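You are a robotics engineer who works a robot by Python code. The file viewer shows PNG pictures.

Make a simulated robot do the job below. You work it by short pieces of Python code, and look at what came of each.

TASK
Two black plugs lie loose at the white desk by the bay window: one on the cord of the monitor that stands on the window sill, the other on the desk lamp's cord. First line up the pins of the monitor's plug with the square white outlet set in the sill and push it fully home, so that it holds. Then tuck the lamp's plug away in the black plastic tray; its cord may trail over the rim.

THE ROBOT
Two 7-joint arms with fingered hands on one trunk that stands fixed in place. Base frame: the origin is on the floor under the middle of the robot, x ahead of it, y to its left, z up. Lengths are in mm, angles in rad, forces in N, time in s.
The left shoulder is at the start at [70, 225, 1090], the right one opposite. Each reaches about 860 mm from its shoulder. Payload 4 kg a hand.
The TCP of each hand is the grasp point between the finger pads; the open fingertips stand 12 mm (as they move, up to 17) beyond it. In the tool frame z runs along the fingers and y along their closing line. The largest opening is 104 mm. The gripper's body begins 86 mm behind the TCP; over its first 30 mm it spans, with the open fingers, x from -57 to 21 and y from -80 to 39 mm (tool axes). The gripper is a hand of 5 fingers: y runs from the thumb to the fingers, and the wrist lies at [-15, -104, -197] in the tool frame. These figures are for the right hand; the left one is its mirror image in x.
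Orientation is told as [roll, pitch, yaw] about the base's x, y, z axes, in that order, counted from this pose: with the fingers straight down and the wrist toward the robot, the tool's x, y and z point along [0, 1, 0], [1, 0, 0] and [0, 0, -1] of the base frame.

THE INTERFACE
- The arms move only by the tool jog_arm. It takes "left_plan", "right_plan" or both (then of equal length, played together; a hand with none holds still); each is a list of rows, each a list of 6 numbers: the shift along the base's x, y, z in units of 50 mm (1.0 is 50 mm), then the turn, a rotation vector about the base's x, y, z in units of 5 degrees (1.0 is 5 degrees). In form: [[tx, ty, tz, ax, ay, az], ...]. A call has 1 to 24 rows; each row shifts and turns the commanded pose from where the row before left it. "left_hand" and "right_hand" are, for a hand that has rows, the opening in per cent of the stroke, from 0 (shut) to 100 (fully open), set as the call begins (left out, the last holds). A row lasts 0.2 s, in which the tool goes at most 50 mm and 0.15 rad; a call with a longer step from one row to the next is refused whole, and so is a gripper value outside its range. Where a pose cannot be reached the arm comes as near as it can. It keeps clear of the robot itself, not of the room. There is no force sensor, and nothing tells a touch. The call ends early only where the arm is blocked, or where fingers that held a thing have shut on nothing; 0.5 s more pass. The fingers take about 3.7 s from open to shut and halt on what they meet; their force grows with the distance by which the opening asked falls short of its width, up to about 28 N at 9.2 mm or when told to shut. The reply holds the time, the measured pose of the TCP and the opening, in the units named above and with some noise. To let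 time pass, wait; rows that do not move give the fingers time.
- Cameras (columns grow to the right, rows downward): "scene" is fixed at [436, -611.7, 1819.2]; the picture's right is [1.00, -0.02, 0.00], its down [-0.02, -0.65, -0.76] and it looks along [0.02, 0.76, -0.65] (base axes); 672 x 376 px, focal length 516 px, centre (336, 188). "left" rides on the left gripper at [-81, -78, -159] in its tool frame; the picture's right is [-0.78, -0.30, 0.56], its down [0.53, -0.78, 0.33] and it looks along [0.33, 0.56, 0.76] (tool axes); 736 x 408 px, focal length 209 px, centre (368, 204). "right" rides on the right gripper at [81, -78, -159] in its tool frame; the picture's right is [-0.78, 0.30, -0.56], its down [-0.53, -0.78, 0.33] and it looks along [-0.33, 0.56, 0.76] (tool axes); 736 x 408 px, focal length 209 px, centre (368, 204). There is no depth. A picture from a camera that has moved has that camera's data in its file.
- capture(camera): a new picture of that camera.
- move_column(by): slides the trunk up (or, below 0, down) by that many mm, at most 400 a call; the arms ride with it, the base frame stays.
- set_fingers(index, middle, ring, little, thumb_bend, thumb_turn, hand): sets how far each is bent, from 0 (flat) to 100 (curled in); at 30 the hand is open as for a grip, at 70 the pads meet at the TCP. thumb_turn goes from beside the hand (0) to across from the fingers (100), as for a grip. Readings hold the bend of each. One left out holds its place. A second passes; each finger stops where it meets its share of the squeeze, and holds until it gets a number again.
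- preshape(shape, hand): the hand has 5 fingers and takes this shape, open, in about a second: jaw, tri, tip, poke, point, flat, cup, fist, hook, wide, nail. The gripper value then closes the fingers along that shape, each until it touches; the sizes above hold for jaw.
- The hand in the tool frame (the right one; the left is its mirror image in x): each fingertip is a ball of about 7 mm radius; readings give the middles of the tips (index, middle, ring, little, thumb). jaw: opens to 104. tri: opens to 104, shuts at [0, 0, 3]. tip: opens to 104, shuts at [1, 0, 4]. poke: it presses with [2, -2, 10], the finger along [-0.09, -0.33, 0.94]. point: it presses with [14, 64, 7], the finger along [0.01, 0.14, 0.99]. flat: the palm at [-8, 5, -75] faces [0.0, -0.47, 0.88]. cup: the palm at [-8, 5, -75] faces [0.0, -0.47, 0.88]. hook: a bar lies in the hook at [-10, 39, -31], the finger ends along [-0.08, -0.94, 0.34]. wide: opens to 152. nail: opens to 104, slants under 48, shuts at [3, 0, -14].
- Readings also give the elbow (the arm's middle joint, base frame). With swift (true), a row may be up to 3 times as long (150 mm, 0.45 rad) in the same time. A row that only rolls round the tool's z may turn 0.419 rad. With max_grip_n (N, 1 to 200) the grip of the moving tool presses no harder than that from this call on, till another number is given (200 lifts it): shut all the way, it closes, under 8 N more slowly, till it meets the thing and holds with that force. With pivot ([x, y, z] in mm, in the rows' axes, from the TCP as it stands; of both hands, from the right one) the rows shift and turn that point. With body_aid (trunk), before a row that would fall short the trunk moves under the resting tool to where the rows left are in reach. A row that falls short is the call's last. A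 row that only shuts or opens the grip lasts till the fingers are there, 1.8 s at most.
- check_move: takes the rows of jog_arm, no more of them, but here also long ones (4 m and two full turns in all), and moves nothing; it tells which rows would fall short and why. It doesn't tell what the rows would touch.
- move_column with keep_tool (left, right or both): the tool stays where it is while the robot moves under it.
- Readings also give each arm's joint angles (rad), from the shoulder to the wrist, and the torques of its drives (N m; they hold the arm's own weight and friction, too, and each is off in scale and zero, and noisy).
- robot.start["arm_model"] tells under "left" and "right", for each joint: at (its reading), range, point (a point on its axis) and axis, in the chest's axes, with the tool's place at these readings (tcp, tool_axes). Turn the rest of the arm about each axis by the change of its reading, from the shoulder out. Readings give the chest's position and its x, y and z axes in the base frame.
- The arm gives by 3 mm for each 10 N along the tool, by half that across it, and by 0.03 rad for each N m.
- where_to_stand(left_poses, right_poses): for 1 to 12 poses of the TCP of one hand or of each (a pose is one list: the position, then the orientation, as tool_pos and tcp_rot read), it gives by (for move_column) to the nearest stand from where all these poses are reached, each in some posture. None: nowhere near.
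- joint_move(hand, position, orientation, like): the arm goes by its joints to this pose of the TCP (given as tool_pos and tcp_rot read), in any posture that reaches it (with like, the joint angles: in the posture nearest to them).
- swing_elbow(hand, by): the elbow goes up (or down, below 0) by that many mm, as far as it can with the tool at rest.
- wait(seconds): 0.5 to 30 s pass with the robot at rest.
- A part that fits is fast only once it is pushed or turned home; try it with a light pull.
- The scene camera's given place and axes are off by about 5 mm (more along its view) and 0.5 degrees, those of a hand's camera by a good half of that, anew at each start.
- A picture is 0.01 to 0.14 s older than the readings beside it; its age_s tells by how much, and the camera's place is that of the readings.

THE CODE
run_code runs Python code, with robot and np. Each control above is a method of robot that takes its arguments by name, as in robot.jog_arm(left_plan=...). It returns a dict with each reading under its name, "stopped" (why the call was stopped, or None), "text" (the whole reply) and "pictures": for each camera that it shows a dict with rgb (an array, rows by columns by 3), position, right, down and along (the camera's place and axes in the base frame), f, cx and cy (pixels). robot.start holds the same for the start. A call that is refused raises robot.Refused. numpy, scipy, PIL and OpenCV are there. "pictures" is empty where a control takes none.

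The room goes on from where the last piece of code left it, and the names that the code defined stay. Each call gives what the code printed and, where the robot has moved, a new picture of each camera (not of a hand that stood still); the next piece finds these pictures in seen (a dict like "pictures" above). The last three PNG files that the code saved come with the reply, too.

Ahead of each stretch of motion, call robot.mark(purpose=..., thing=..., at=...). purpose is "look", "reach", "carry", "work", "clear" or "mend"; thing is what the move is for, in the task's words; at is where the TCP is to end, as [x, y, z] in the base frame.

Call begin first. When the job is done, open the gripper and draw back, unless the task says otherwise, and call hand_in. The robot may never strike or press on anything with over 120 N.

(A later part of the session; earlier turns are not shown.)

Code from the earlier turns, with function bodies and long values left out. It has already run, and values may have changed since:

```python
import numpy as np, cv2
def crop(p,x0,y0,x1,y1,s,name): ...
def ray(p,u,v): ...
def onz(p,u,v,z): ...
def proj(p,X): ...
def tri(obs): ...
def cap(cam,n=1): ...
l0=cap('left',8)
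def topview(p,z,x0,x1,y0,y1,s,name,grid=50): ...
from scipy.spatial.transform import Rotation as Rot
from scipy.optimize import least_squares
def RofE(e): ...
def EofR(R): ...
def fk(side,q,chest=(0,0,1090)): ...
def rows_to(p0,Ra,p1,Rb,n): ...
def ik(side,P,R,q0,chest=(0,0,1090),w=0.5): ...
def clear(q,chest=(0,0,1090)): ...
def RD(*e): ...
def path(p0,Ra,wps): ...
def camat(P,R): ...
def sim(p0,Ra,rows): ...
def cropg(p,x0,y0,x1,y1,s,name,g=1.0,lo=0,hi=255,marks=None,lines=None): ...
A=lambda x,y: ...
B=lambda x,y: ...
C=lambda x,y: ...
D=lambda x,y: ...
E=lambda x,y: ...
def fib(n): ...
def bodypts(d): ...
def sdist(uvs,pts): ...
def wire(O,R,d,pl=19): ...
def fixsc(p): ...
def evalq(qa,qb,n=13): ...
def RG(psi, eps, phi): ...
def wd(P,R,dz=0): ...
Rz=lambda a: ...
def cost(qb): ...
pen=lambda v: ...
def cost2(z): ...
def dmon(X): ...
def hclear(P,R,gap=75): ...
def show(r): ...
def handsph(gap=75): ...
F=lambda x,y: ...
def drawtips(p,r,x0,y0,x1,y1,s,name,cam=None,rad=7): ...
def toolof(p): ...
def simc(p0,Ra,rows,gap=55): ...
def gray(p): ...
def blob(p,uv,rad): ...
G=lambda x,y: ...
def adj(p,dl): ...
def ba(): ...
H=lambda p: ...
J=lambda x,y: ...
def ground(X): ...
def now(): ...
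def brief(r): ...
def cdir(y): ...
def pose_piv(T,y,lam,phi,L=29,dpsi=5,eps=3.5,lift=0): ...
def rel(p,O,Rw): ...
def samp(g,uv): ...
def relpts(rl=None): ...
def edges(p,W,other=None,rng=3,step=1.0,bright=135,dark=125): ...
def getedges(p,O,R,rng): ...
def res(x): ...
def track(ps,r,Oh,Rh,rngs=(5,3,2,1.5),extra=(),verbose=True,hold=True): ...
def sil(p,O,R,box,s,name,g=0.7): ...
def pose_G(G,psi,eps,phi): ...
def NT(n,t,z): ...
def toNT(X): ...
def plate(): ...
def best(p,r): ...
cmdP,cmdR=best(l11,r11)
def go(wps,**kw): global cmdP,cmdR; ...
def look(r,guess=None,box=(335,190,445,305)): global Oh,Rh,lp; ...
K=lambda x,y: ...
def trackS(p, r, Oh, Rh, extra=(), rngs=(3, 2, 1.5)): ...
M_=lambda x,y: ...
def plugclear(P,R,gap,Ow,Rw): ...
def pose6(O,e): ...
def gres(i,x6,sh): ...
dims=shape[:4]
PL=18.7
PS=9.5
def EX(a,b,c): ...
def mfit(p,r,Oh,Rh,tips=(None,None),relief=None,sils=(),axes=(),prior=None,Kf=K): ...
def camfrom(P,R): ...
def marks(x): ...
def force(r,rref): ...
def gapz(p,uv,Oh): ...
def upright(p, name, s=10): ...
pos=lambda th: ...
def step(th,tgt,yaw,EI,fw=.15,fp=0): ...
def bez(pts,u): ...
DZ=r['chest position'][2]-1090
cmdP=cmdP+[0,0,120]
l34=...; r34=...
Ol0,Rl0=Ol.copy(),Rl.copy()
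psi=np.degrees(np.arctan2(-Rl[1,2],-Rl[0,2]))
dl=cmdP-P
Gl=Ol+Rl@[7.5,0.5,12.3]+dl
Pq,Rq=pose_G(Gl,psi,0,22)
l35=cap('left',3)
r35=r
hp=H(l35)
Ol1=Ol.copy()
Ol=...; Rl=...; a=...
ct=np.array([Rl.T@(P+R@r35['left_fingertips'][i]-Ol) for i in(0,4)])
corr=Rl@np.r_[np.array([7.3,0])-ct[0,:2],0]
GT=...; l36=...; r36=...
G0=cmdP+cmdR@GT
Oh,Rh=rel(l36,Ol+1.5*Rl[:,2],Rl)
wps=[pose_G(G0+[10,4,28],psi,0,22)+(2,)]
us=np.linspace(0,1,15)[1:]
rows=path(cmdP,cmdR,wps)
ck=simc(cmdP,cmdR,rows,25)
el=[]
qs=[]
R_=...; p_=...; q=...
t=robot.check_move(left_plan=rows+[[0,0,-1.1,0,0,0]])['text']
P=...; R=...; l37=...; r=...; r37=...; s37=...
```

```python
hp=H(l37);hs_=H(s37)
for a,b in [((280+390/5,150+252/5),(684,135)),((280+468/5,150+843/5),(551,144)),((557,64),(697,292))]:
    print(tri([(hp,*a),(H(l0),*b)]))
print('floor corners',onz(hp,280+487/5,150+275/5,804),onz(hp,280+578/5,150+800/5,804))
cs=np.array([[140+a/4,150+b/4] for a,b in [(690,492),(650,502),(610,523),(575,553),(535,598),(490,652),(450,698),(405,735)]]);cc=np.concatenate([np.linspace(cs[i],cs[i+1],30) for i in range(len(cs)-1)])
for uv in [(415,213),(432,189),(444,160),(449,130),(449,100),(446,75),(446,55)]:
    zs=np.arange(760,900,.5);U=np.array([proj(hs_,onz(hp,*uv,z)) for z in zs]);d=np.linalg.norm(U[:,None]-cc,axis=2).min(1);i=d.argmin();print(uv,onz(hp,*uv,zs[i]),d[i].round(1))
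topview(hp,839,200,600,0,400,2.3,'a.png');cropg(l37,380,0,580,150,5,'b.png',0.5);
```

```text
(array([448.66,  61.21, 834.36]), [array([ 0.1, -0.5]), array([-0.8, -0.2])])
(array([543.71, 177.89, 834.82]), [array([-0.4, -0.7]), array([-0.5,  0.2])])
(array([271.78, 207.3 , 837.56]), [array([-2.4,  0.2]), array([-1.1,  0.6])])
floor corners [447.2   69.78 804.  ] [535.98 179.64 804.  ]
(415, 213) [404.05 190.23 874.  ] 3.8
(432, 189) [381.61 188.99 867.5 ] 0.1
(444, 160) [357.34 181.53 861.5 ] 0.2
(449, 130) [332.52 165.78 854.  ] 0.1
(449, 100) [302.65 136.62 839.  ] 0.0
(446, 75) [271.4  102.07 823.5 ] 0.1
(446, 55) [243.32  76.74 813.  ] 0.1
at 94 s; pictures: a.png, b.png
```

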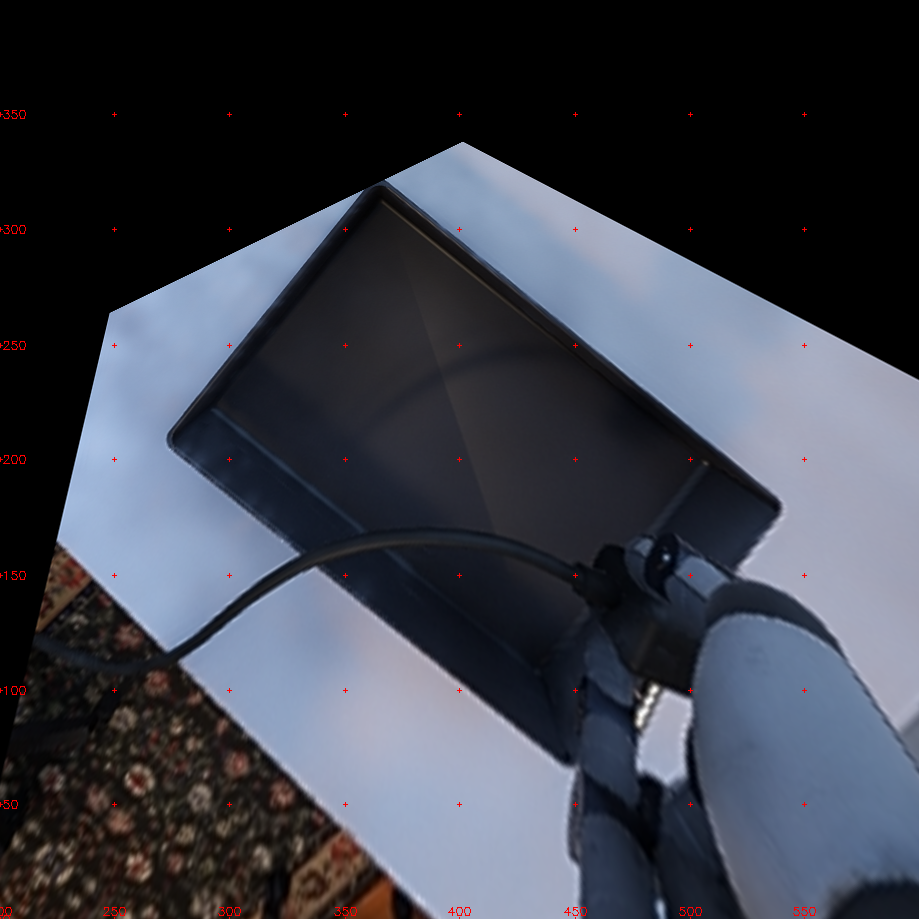

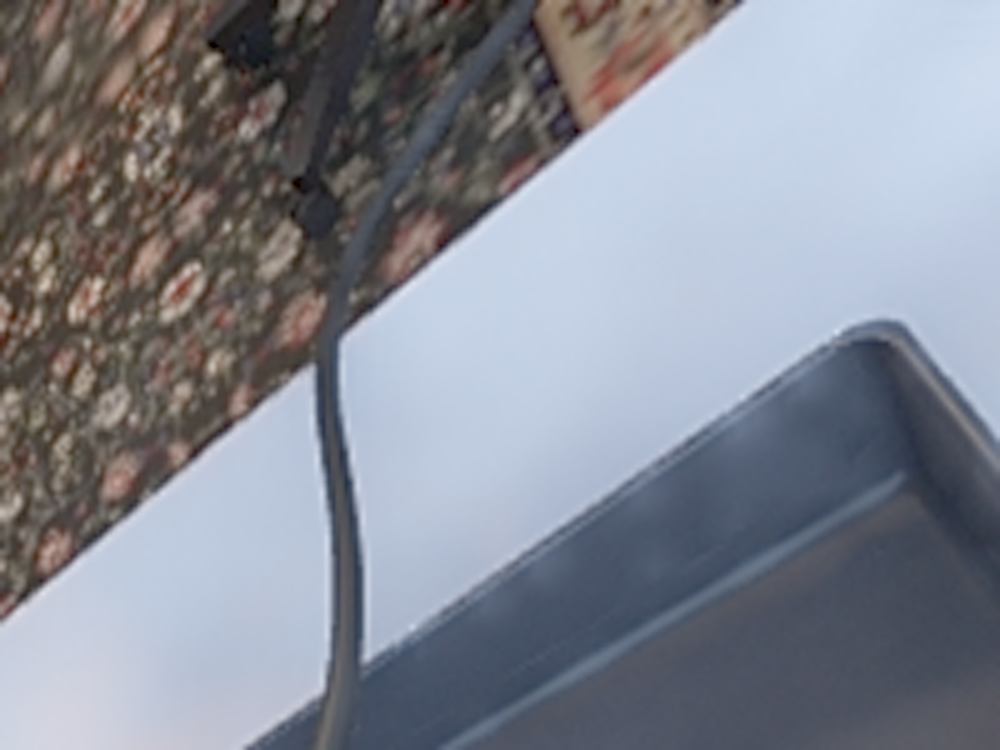

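```python
dl=cmdP-best(l37,r37)[0];print(dl)
wps=[pose_G(np.array([464,169,850])+dl,psi-77,0,16)+(3,),pose_G(np.array([467,169,830])+dl,psi-78,0,15)+(2,),pose_G(np.array([467,169,822.5])+dl,psi-78,0,15)+(2,)]
robot.mark(purpose='carry',thing="lamp's plug",at=list(wps[-1][0]-dl))
r=go(wps);brief(r);print(cmdP-dl-r['left_tool_pos'],force(r,np.array(r37['left_joint torques'])))
l38=cap('left',3);r38=r;s38=cap('scene',2);P,R=toolof(l38);sil(H(l38),P+R@Oh,R@Rh,(300,130,500,320),5,'a.png',0.5);cropg(s38,140,150,420,376,4,'b.png',0.7);
```

```text
[ 1.1  -1.15  0.14]
None [464.7, 166.1, 827.0] [  15.07   -0.17 -116.14] gap 20.7 [63.0, 100.0, 100.0, 100.0, 61.0, 100.0] [-0.2, 15.9, 3.7] [0.2, -18.5, 2.8] 
 q [1.026, 0.958, -1.257, 1.791, 1.84, -1.103, -1.487] tq [14.33, 5.72, 7.33, 1.9, 0.12, 0.33, -0.13] [250.6, 483.2, 1050.4] [-0.9, 0.5, 1150.2]
[ 0.44  1.03 -1.15] [ 0.58 -0.6  -1.56]
at 95 s; pictures: scene, left, a.png, b.png
```

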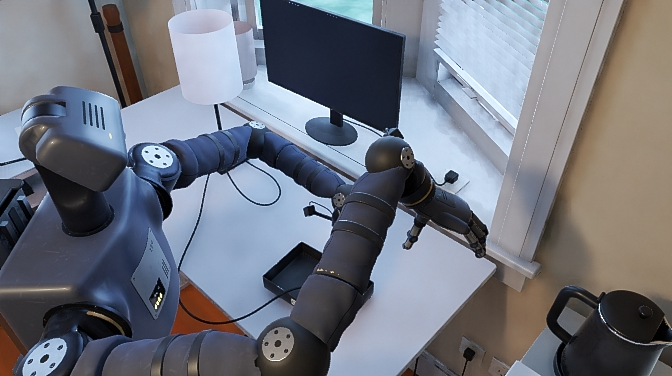

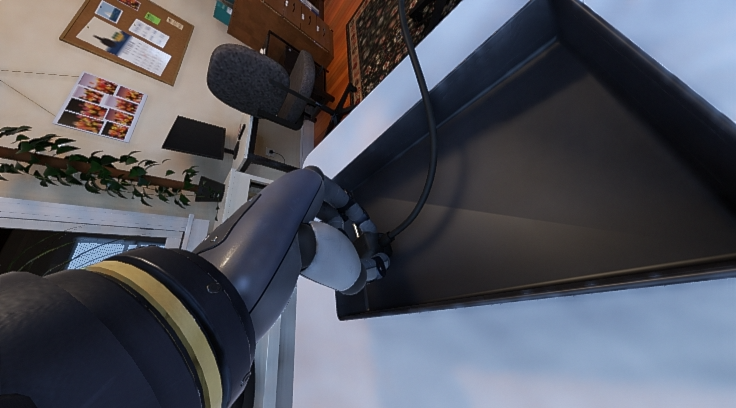

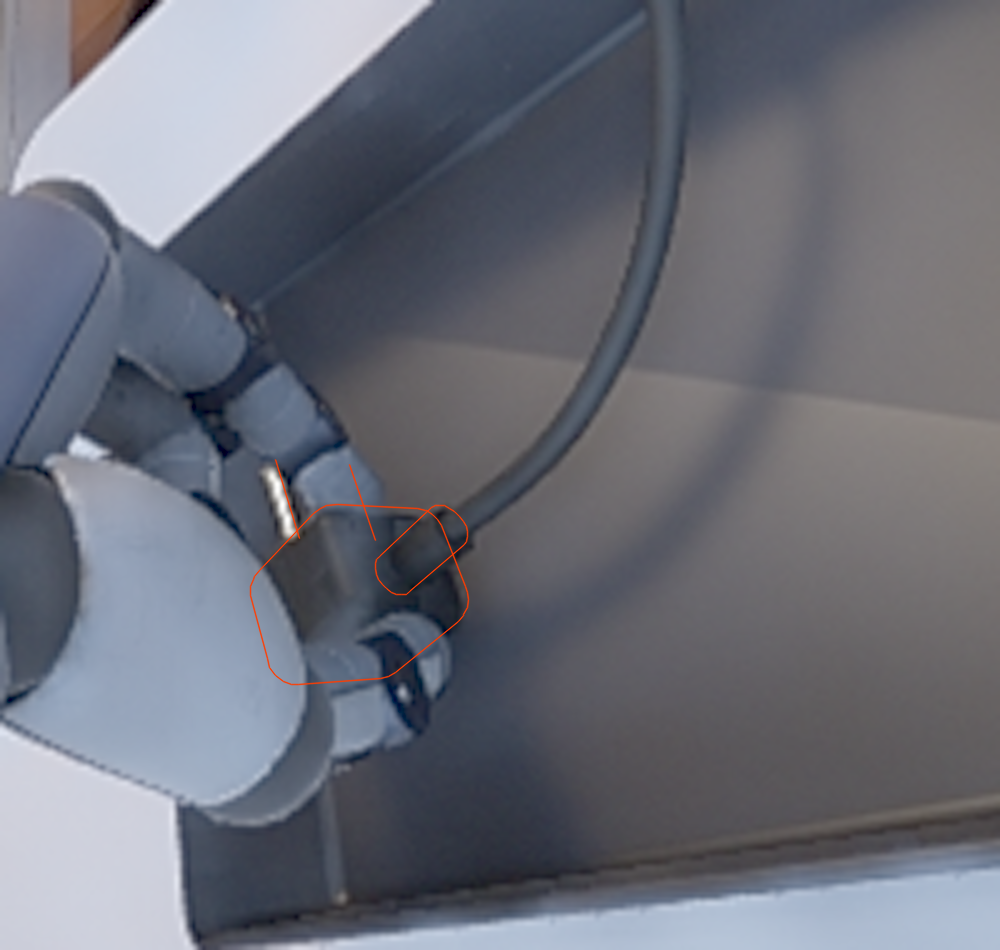

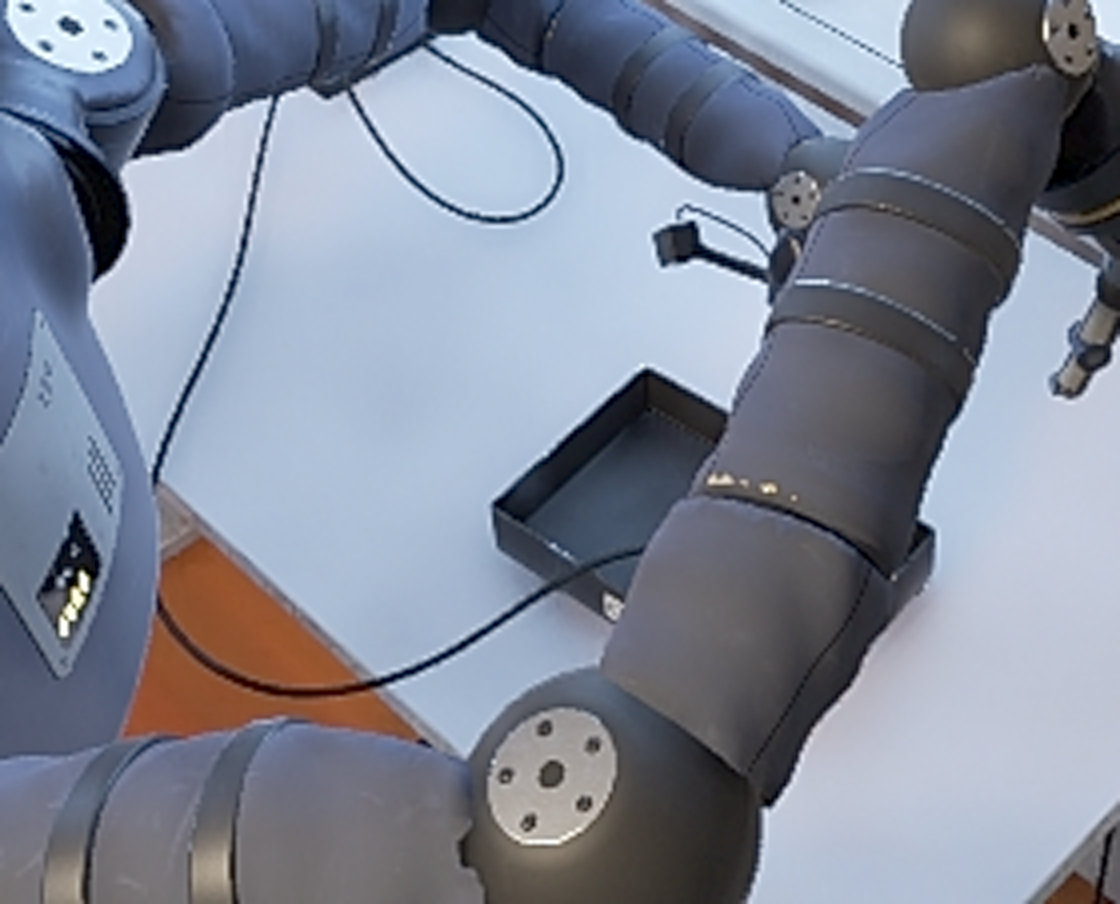

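```python
robot.mark(purpose='clear',thing="lamp's plug",at=list(cmdP))
r=robot.jog_arm(left_plan=[[0]*6]*3,left_hand=36);brief(r)
l39=cap('left',3);r39=r;s39=cap('scene',2);P,R=toolof(l39);sil(H(l39),P+R@Oh,R@Rh,(300,130,500,320),5,'a.png',0.5);cropg(s39,140,150,420,376,4,'b.png',0.7);
```

```text
None [466.3, 165.7, 823.9] [  15.07   -0.17 -116.14] gap 38.2 [55.0, 93.0, 96.0, 97.0, 55.0, 100.0] [-0.2, 25.6, 4.4] [-0.9, -26.2, 2.5] 
 q [1.025, 0.955, -1.258, 1.785, 1.838, -1.103, -1.491] tq [16.24, 5.37, 8.64, 2.37, 0.43, 0.34, -0.09] [248.8, 484.5, 1047.8] [-0.4, 0.6, 1150.1]
at 97 s; pictures: scene, left, a.png, b.png
```

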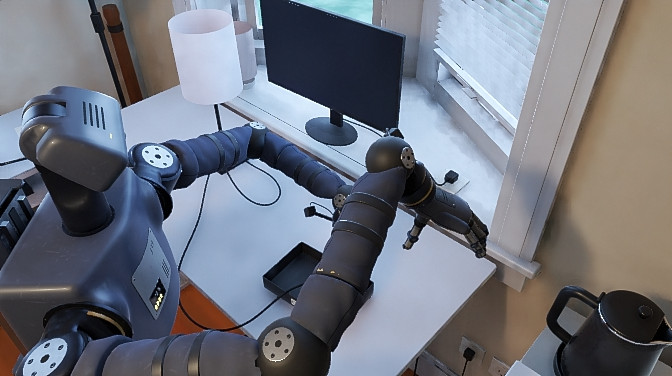

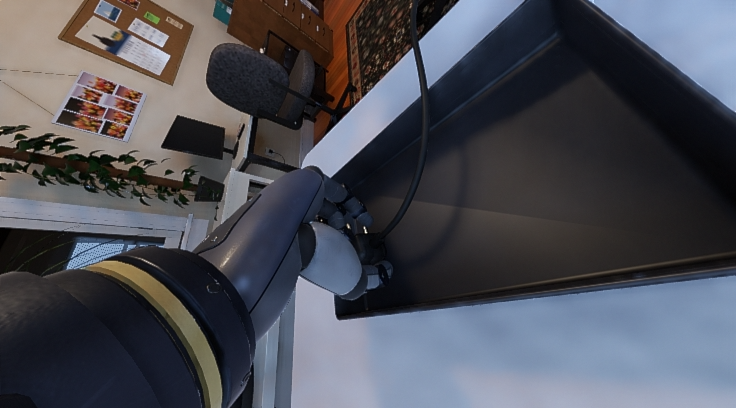

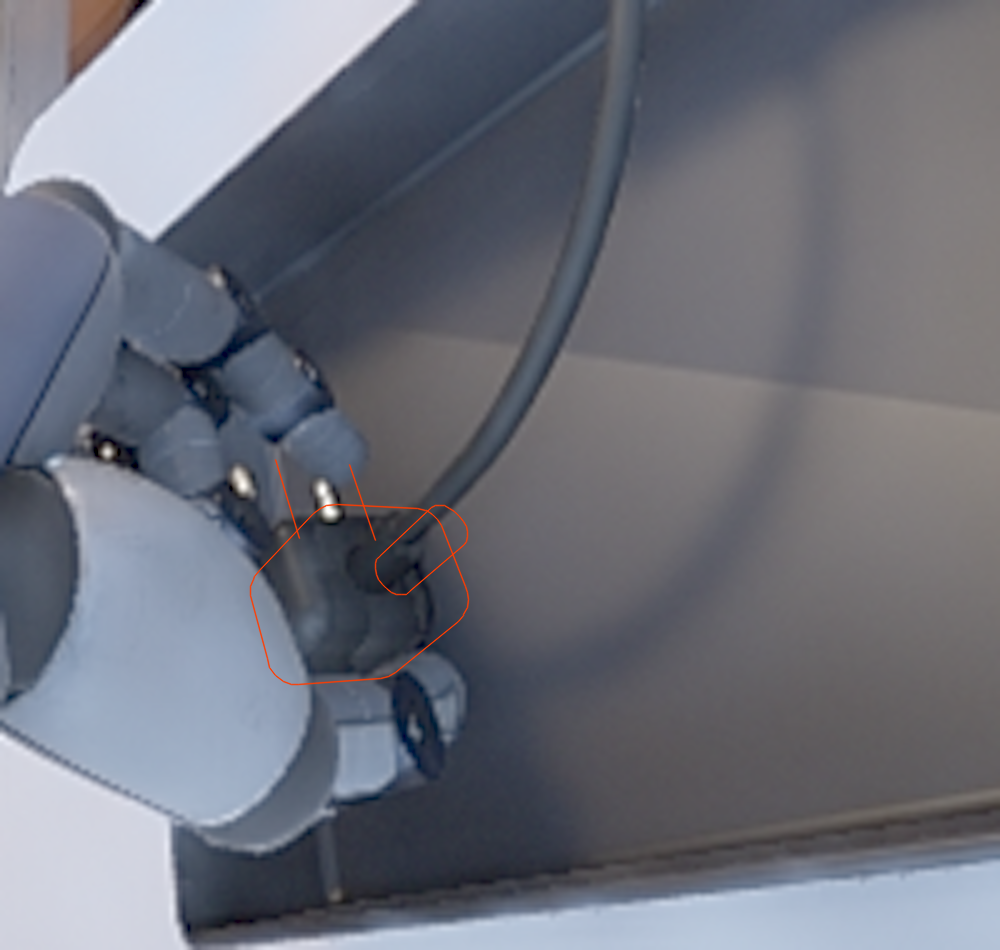

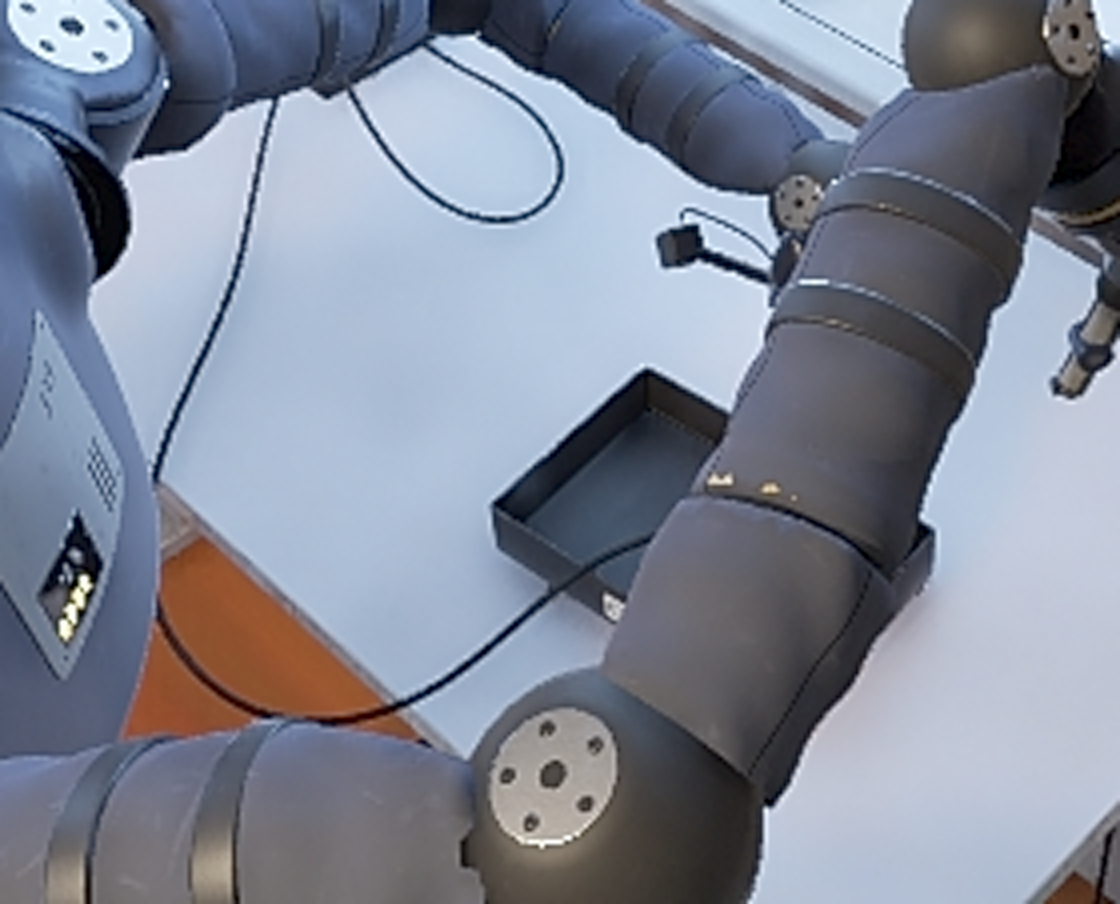

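```python
l39=cap('left',6)
cropg(l39,335,205,415,285,12,'a.png',0.7,0,110);cropg(l38,335,205,415,285,12,'b.png',0.7,0,110)
hp=H(l39);hs_=H(s39)
cs=np.array([[140+a/4,150+b/4] for a,b in [(648,540),(615,553),(580,574),(540,603),(490,647),(440,687),(390,711),(335,720),(270,712),(215,680),(170,625)]]);cc=np.concatenate([np.linspace(cs[i],cs[i+1],30) for i in range(len(cs)-1)])
for uv in [(408,201),(418,175),(424,145),(426,115),(424,90),(419,65),(414,40),(414,15)]:
    zs=np.arange(760,900,.5);U=np.array([proj(hs_,onz(hp,*uv,z)) for z in zs]);d=np.linalg.norm(U[:,None]-cc,axis=2).min(1);i=d.argmin();print(uv,onz(hp,*uv,zs[i]),d[i].round(1))
```

```text
(408, 201) [413.01 189.48 836.5 ] 18.5
(418, 175) [392.42 184.87 834.5 ] 9.8
(424, 145) [371.04 180.63 839.  ] 0.7
(426, 115) [350.45 170.74 841.  ] 0.2
(424, 90) [332.24 156.75 841.  ] 0.1
(419, 65) [312.98 139.28 842.  ] 0.2
(414, 40) [288.19 114.09 839.  ] 0.1
(414, 15) [257.28  87.65 832.5 ] 0.2
at 97 s; pictures: a.png, b.png
```

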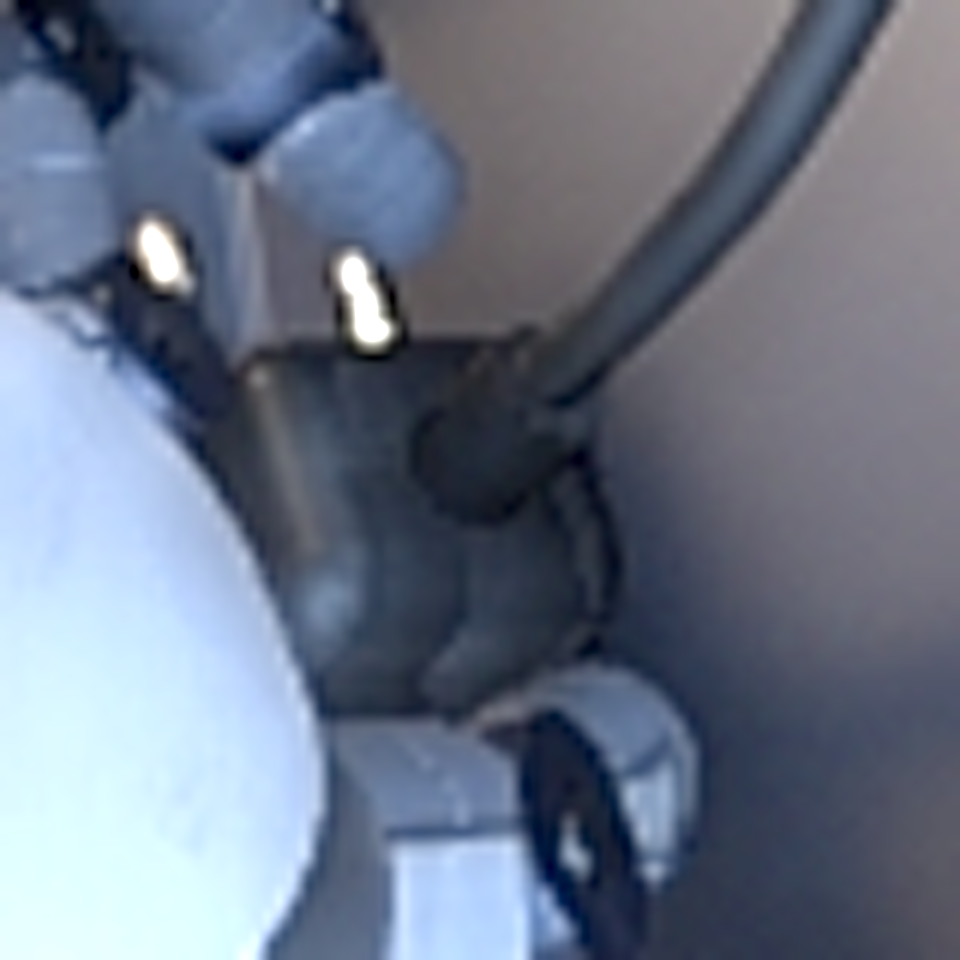

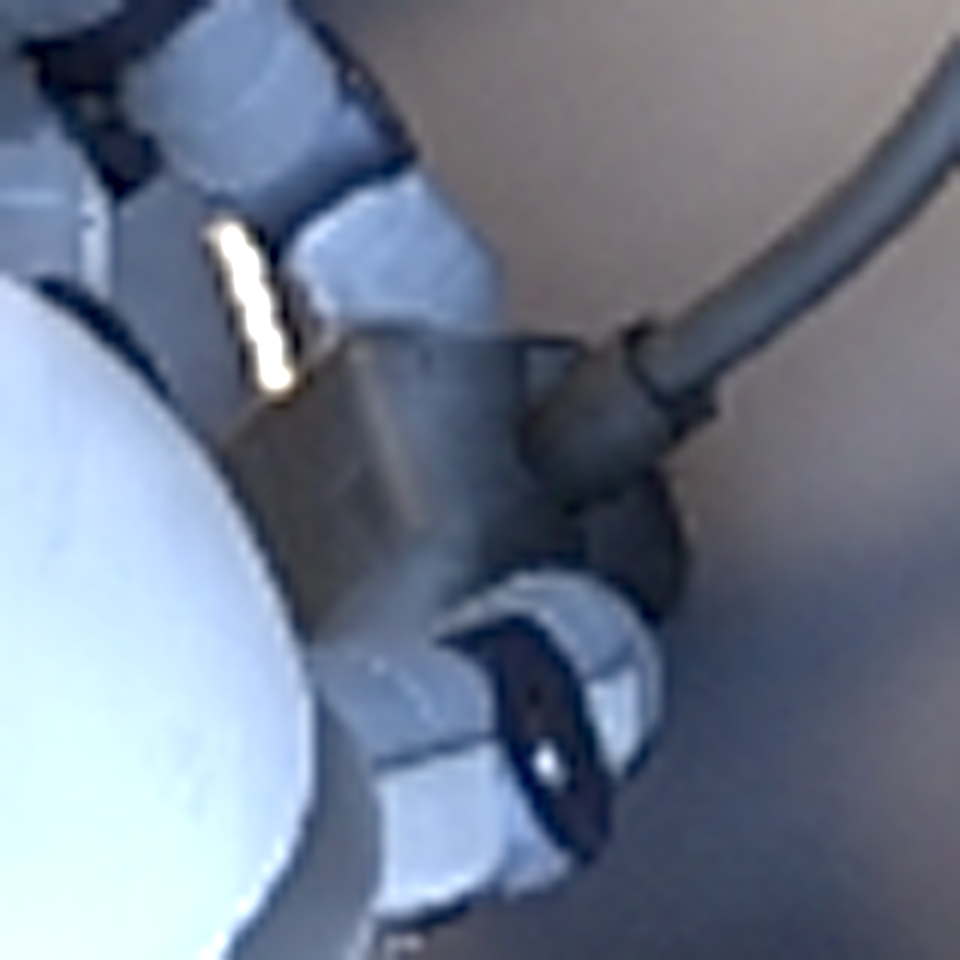

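```python
K2=lambda x,y:(335+x/12,205+y/12)
def ffit(p,Oh,Rh,pts,sils,Kf):
    P,R=toolof(p);hp=H(p);so=np.array([Kf(*a) for a in sils])
    def f(x):
        O=P+R@(Oh+x[:3]);Rw_=R@Rh@Rot.from_rotvec(x[3:]).as_matrix()
        return np.concatenate([sdist(proj(hp,bodypts(dims)@Rw_.T+O),so)/.5,x[:3]/20,x[3:]/.3]+[(proj(hp,O+Rw_@X)-Kf(*uv))/.5 for X,uv in pts])
    s=least_squares(f,np.zeros(6),loss='soft_l1');o=Oh+s.x[:3];rh=Rh@Rot.from_rotvec(s.x[3:]).as_matrix()
    W=bodypts(dims)@(R@rh).T+P+R@o;print('centre',P+R@(o+rh@[0,0,12.3]),'in tool',o+rh@[0,0,12.3],'low',W[:,2].min().round(1),'top in tool',(bodypts(dims)@rh.T+o)[:,2].min().round(1),'axes',(R@rh).T.ravel(),'res',np.abs(s.fun).max().round(1),np.sqrt(np.diag(np.linalg.inv(s.jac.T@s.jac)))[:3])
    return o,rh
o38,r38h=ffit(l38,Oh,Rh,[([0,PS,-PL+2],(232,240)),([29.2,0,14.4],(675,372))],[(350,332),(550,340),(690,560),(670,620),(230,440),(665,470)],K2)
o39,r39h=ffit(l39,Oh,Rh,[([0,PS,-PL+2],(157,238)),([0,-PS,-PL+2],(352,266)),([29.2,0,14.4],(558,365))],[(250,350),(450,342),(622,570),(600,650),(400,715),(210,425)],K2)
print([r39h.T@(np.array(r39['left_fingertips'][i])-o39) for i in(0,4)])
```

```text
centre [474.88 162.99 823.9 ] in tool [ 8.49 -3.8   6.17] low 808.4 top in tool -11.7 axes [-0.91  0.42 -0.01 -0.01  0.01  1.    0.42  0.91 -0.  ] res 0.9 [1.08 1.21 2.17]
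centre [478.99 159.08 821.92] in tool [14.01 -0.66  7.09] low 804.9 top in tool -11.9 axes [-0.9   0.4   0.15  0.14 -0.05  0.99  0.41  0.91 -0.01] res 5.8 [1.69 2.   3.66]
[array([ 15.13,  -3.45, -13.35]), array([14.47, -1.54, 38.45])]
at 97 s; pictures: none, as the robot has not moved
```

```python
for pts,sl_ in [([([0,PS,-PL+2],(157,238)),([29.2,0,14.4],(558,365)),([16.4,0,14.4],(478,465))],[(250,350),(450,342),(622,570),(600,650),(210,425)]),
                ([([0,PS,-PL+2],(157,238)),([0,-PS,-PL+2],(352,266)),([29.2,0,14.4],(558,365)),([16.4,0,14.4],(478,465))],[(250,350),(450,342),(622,570),(600,650)]),
                ([([0,PS,-PL+2],(157,238)),([0,-PS,-PL+2],(352,266)),([29.2,0,14.4],(558,365))],[(250,350),(450,342),(622,570),(590,460),(210,425)])]:
    o39,r39h=ffit(l39,Oh,Rh,pts,sl_,K2);print([r39h.T@(np.array(r39['left_fingertips'][i])-o39) for i in(0,4)])
P,R=toolof(l39);sil(H(l39),P+R@o39,R@r39h,(335,205,415,285),12,'a.png',0.45)
print(plugclear(P,R,36,P+R@o39,R@r39h))
```

```text
centre [476.18 165.37 828.11] in tool [10.5  -5.02 -0.29] low 811.0 top in tool -19.4 axes [-0.91  0.39  0.16  0.14 -0.08  0.99  0.39  0.92  0.02] res 3.2 [2.77 2.81 4.45]
[array([  9.59,  -8.23, -17.93]), array([ 8.07, -7.45, 33.88])]
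centre [475.37 166.67 830.51] in tool [ 9.86 -5.81 -2.95] low 813.5 top in tool -22.0 axes [-0.91  0.4   0.13  0.1  -0.09  0.99  0.4   0.91  0.04] res 2.4 [2.06 2.23 4.13]
[array([  8.  ,  -9.28, -19.19]), array([ 6.93, -9.99, 32.63])]
centre [478.38 160.81 824.17] in tool [13.32 -1.93  4.57] low 807.3 top in tool -14.4 axes [-0.91  0.4   0.14  0.12 -0.06  0.99  0.4   0.91  0.01] res 3.1 [1.84 2.21 3.93]
[array([ 13.75,  -4.76, -14.7 ]), array([12.82, -3.88, 37.13])]
3.3
at 97 s; pictures: a.png
```

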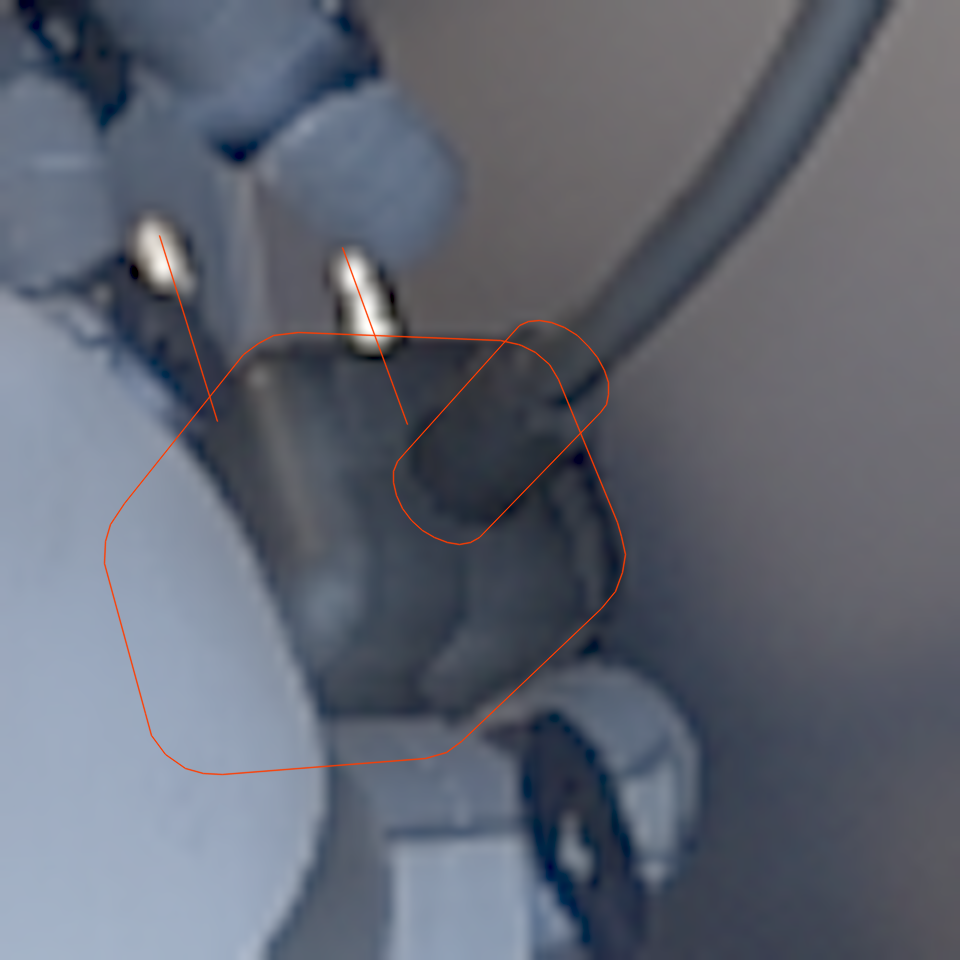

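```python
Pq=cmdP+[-14,6,65]
robot.mark(purpose='clear',thing="lamp's plug",at=list(Pq))
r=go([(cmdP+[-5,2,24],cmdR,3),(Pq,cmdR,3)],left_hand=44);brief(r)
l40=cap('left',6);r40=r;s40=cap('scene',3);rr40=cap('right',3)
P,R=toolof(l39);O39,R39=P+R@o39,R@r39h
sil(H(l40),O39,R39,(360,215,460,310),10,'a.png',0.45);cropg(l40,360,215,460,310,10,'b.png',0.7,0,110);cropg(s40,140,150,420,376,4,'c.png',0.7);
```

```text
None [450.5, 173.4, 890.0] [  15.07   -0.17 -116.14] gap 44.3 [52.0, 93.0, 95.0, 96.0, 54.0, 100.0] [-0.5, 30.4, 3.8] [0.1, -30.4, 3.5] 
 q [1.117, 1.03, -1.213, 1.904, 1.901, -1.178, -1.393] tq [15.38, 4.53, 8.46, 1.07, 0.44, 0.26, -0.1] [239.8, 496.4, 1073.1] [-0.9, 0.7, 1151.5]
at 99 s; pictures: scene, left, a.png, b.png, c.png
```

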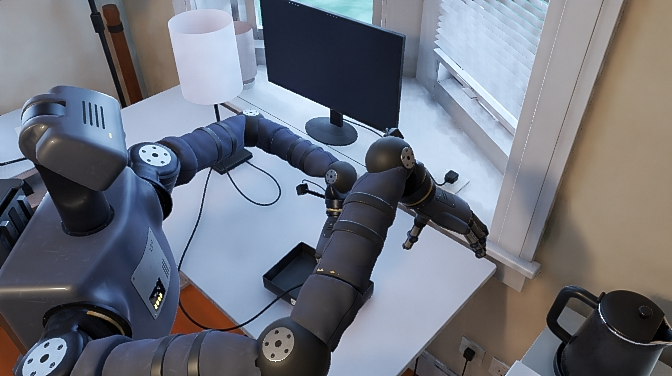

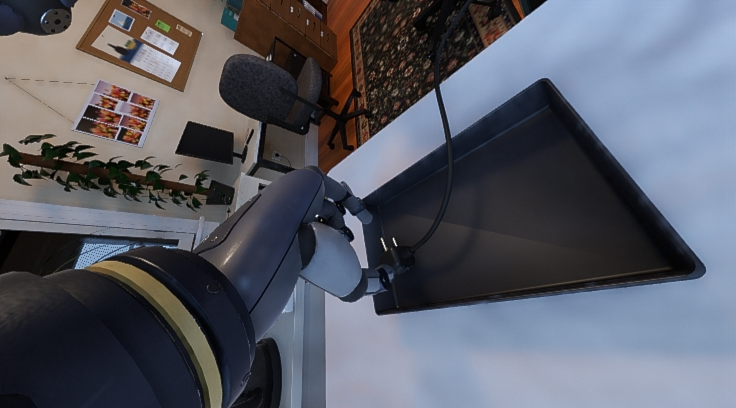

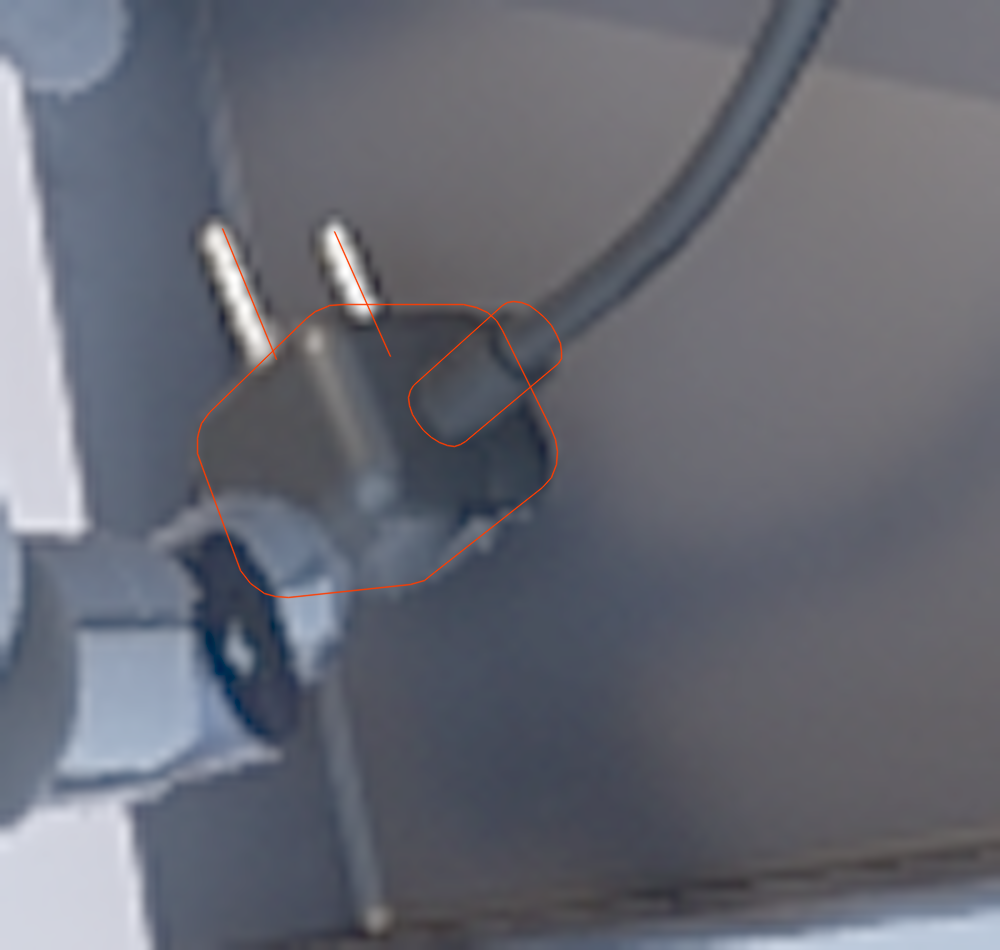

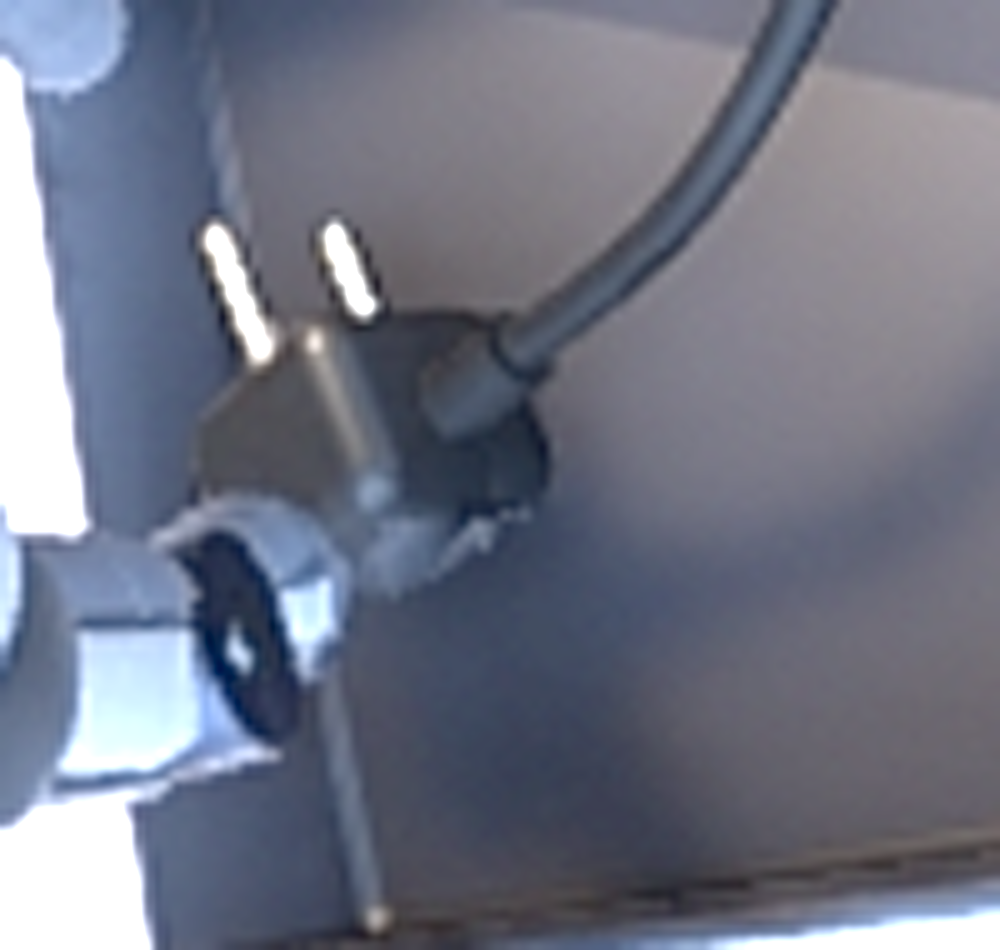

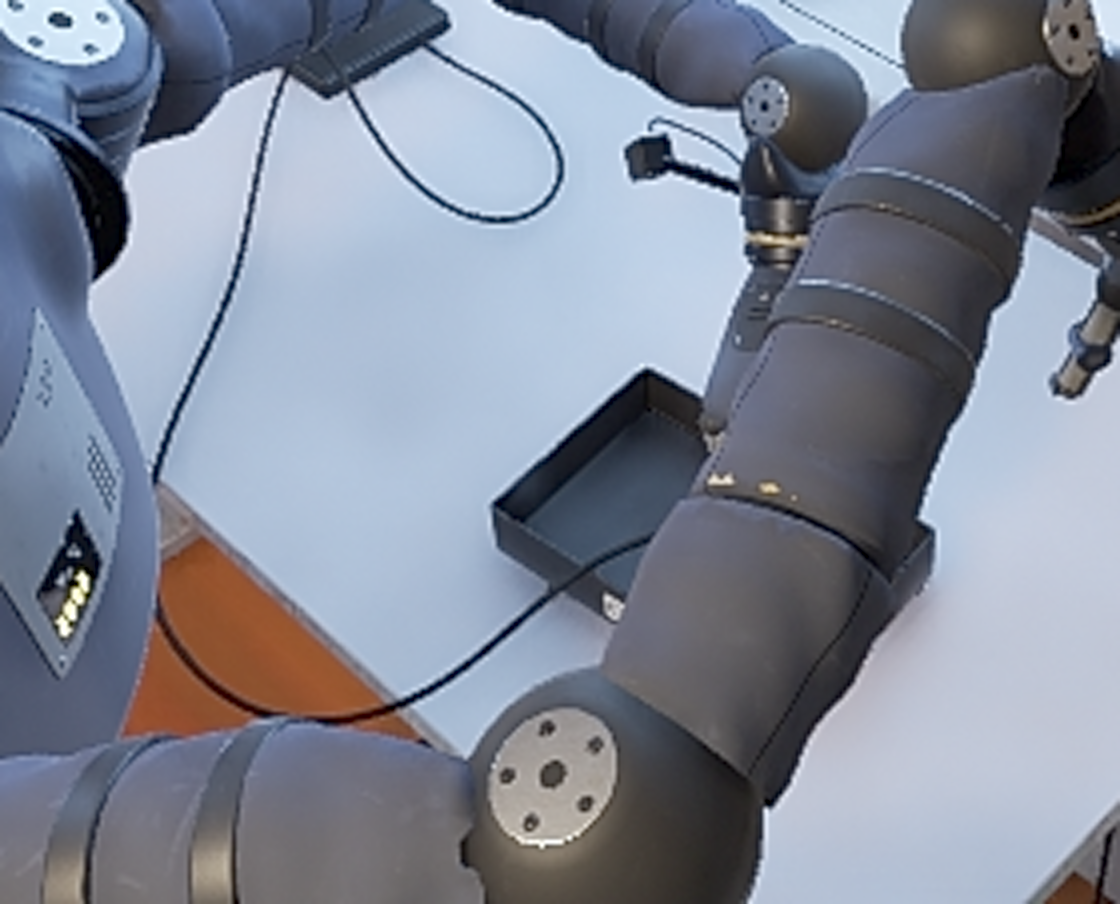

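```python
import inspect
print(cmdP, np.round(cmdR,3))
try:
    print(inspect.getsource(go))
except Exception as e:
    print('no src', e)
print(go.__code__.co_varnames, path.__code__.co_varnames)
from PIL import Image
ps=robot.capture(camera='scene')['pictures']['scene']
pl=robot.capture(camera='left')['pictures']['left']
Image.fromarray(ps['rgb']).resize((1344,752),Image.LANCZOS).save('s_now.png')
Image.fromarray(pl['rgb']).resize((1472,816),Image.LANCZOS).save('l_now.png')
```

```text
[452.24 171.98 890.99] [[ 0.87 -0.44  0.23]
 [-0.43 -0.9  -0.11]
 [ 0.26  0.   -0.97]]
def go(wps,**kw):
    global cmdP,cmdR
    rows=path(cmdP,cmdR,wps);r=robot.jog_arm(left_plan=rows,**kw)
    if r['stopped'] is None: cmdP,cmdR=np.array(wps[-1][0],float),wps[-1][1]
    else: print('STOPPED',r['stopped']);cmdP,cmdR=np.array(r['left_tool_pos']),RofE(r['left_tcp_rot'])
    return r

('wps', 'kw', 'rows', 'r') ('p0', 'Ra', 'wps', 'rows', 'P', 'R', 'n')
at 99 s; pictures: s_now.png, l_now.png
```

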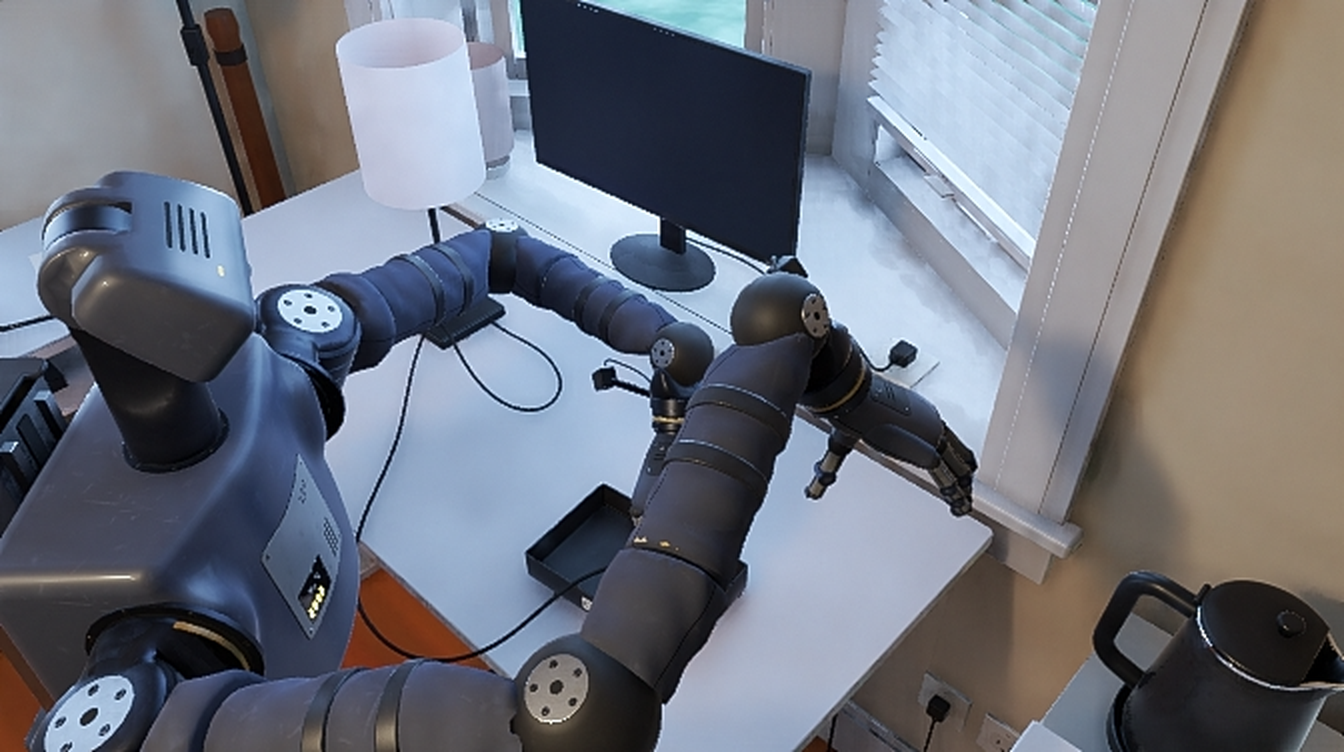

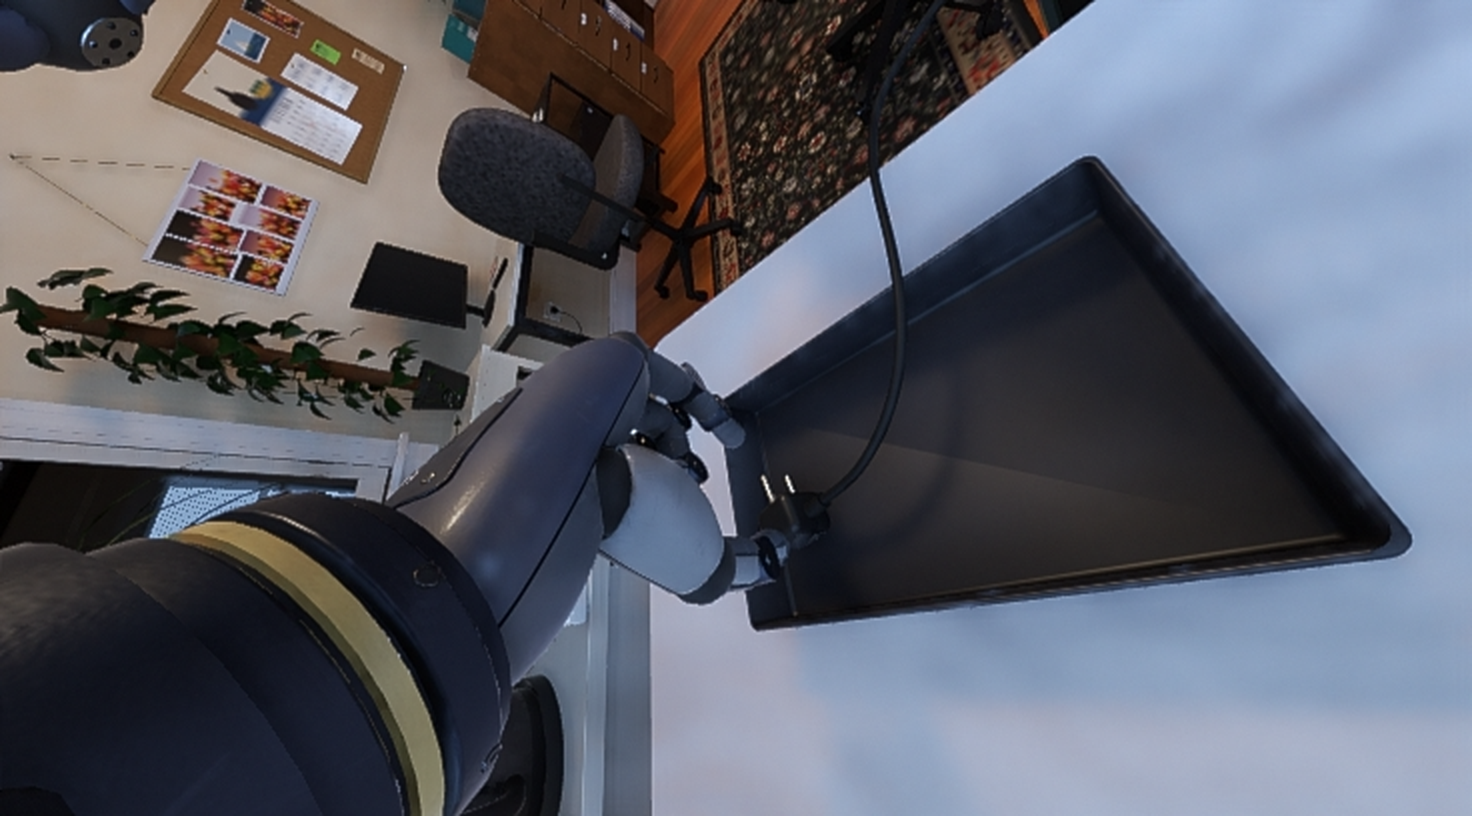

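```python
wps=[(np.array([436.,195,945]),RG(-113,0,15),3),(np.array([420.,240,1000]),RG(-105,0,15),4)]
rows=path(cmdP,cmdR,wps)
print(np.round(rows,2))
print(robot.check_move(left_plan=rows)['text'])
print(robot.capture(camera='scene')['text'])
```

```text
[[-0.11  0.15  0.36 -0.    0.    0.21]
 [-0.11  0.15  0.36 -0.    0.    0.21]
 [-0.11  0.15  0.36 -0.    0.    0.21]
 [-0.08  0.22  0.28  0.   -0.    0.4 ]
 [-0.08  0.22  0.28  0.   -0.    0.4 ]
 [-0.08  0.22  0.28  0.   -0.    0.4 ]
 [-0.08  0.22  0.28  0.   -0.    0.4 ]]
every row is in reach
left fingertips at the last pose, as now bent (base frame): [[412.0, 211.0, 995.0], [416.0, 245.0, 1046.0], [430.0, 244.0, 1059.0], [440.0, 243.0, 1068.0], [428.0, 270.0, 996.0]]
taken
at 99 s; pictures: scene
```

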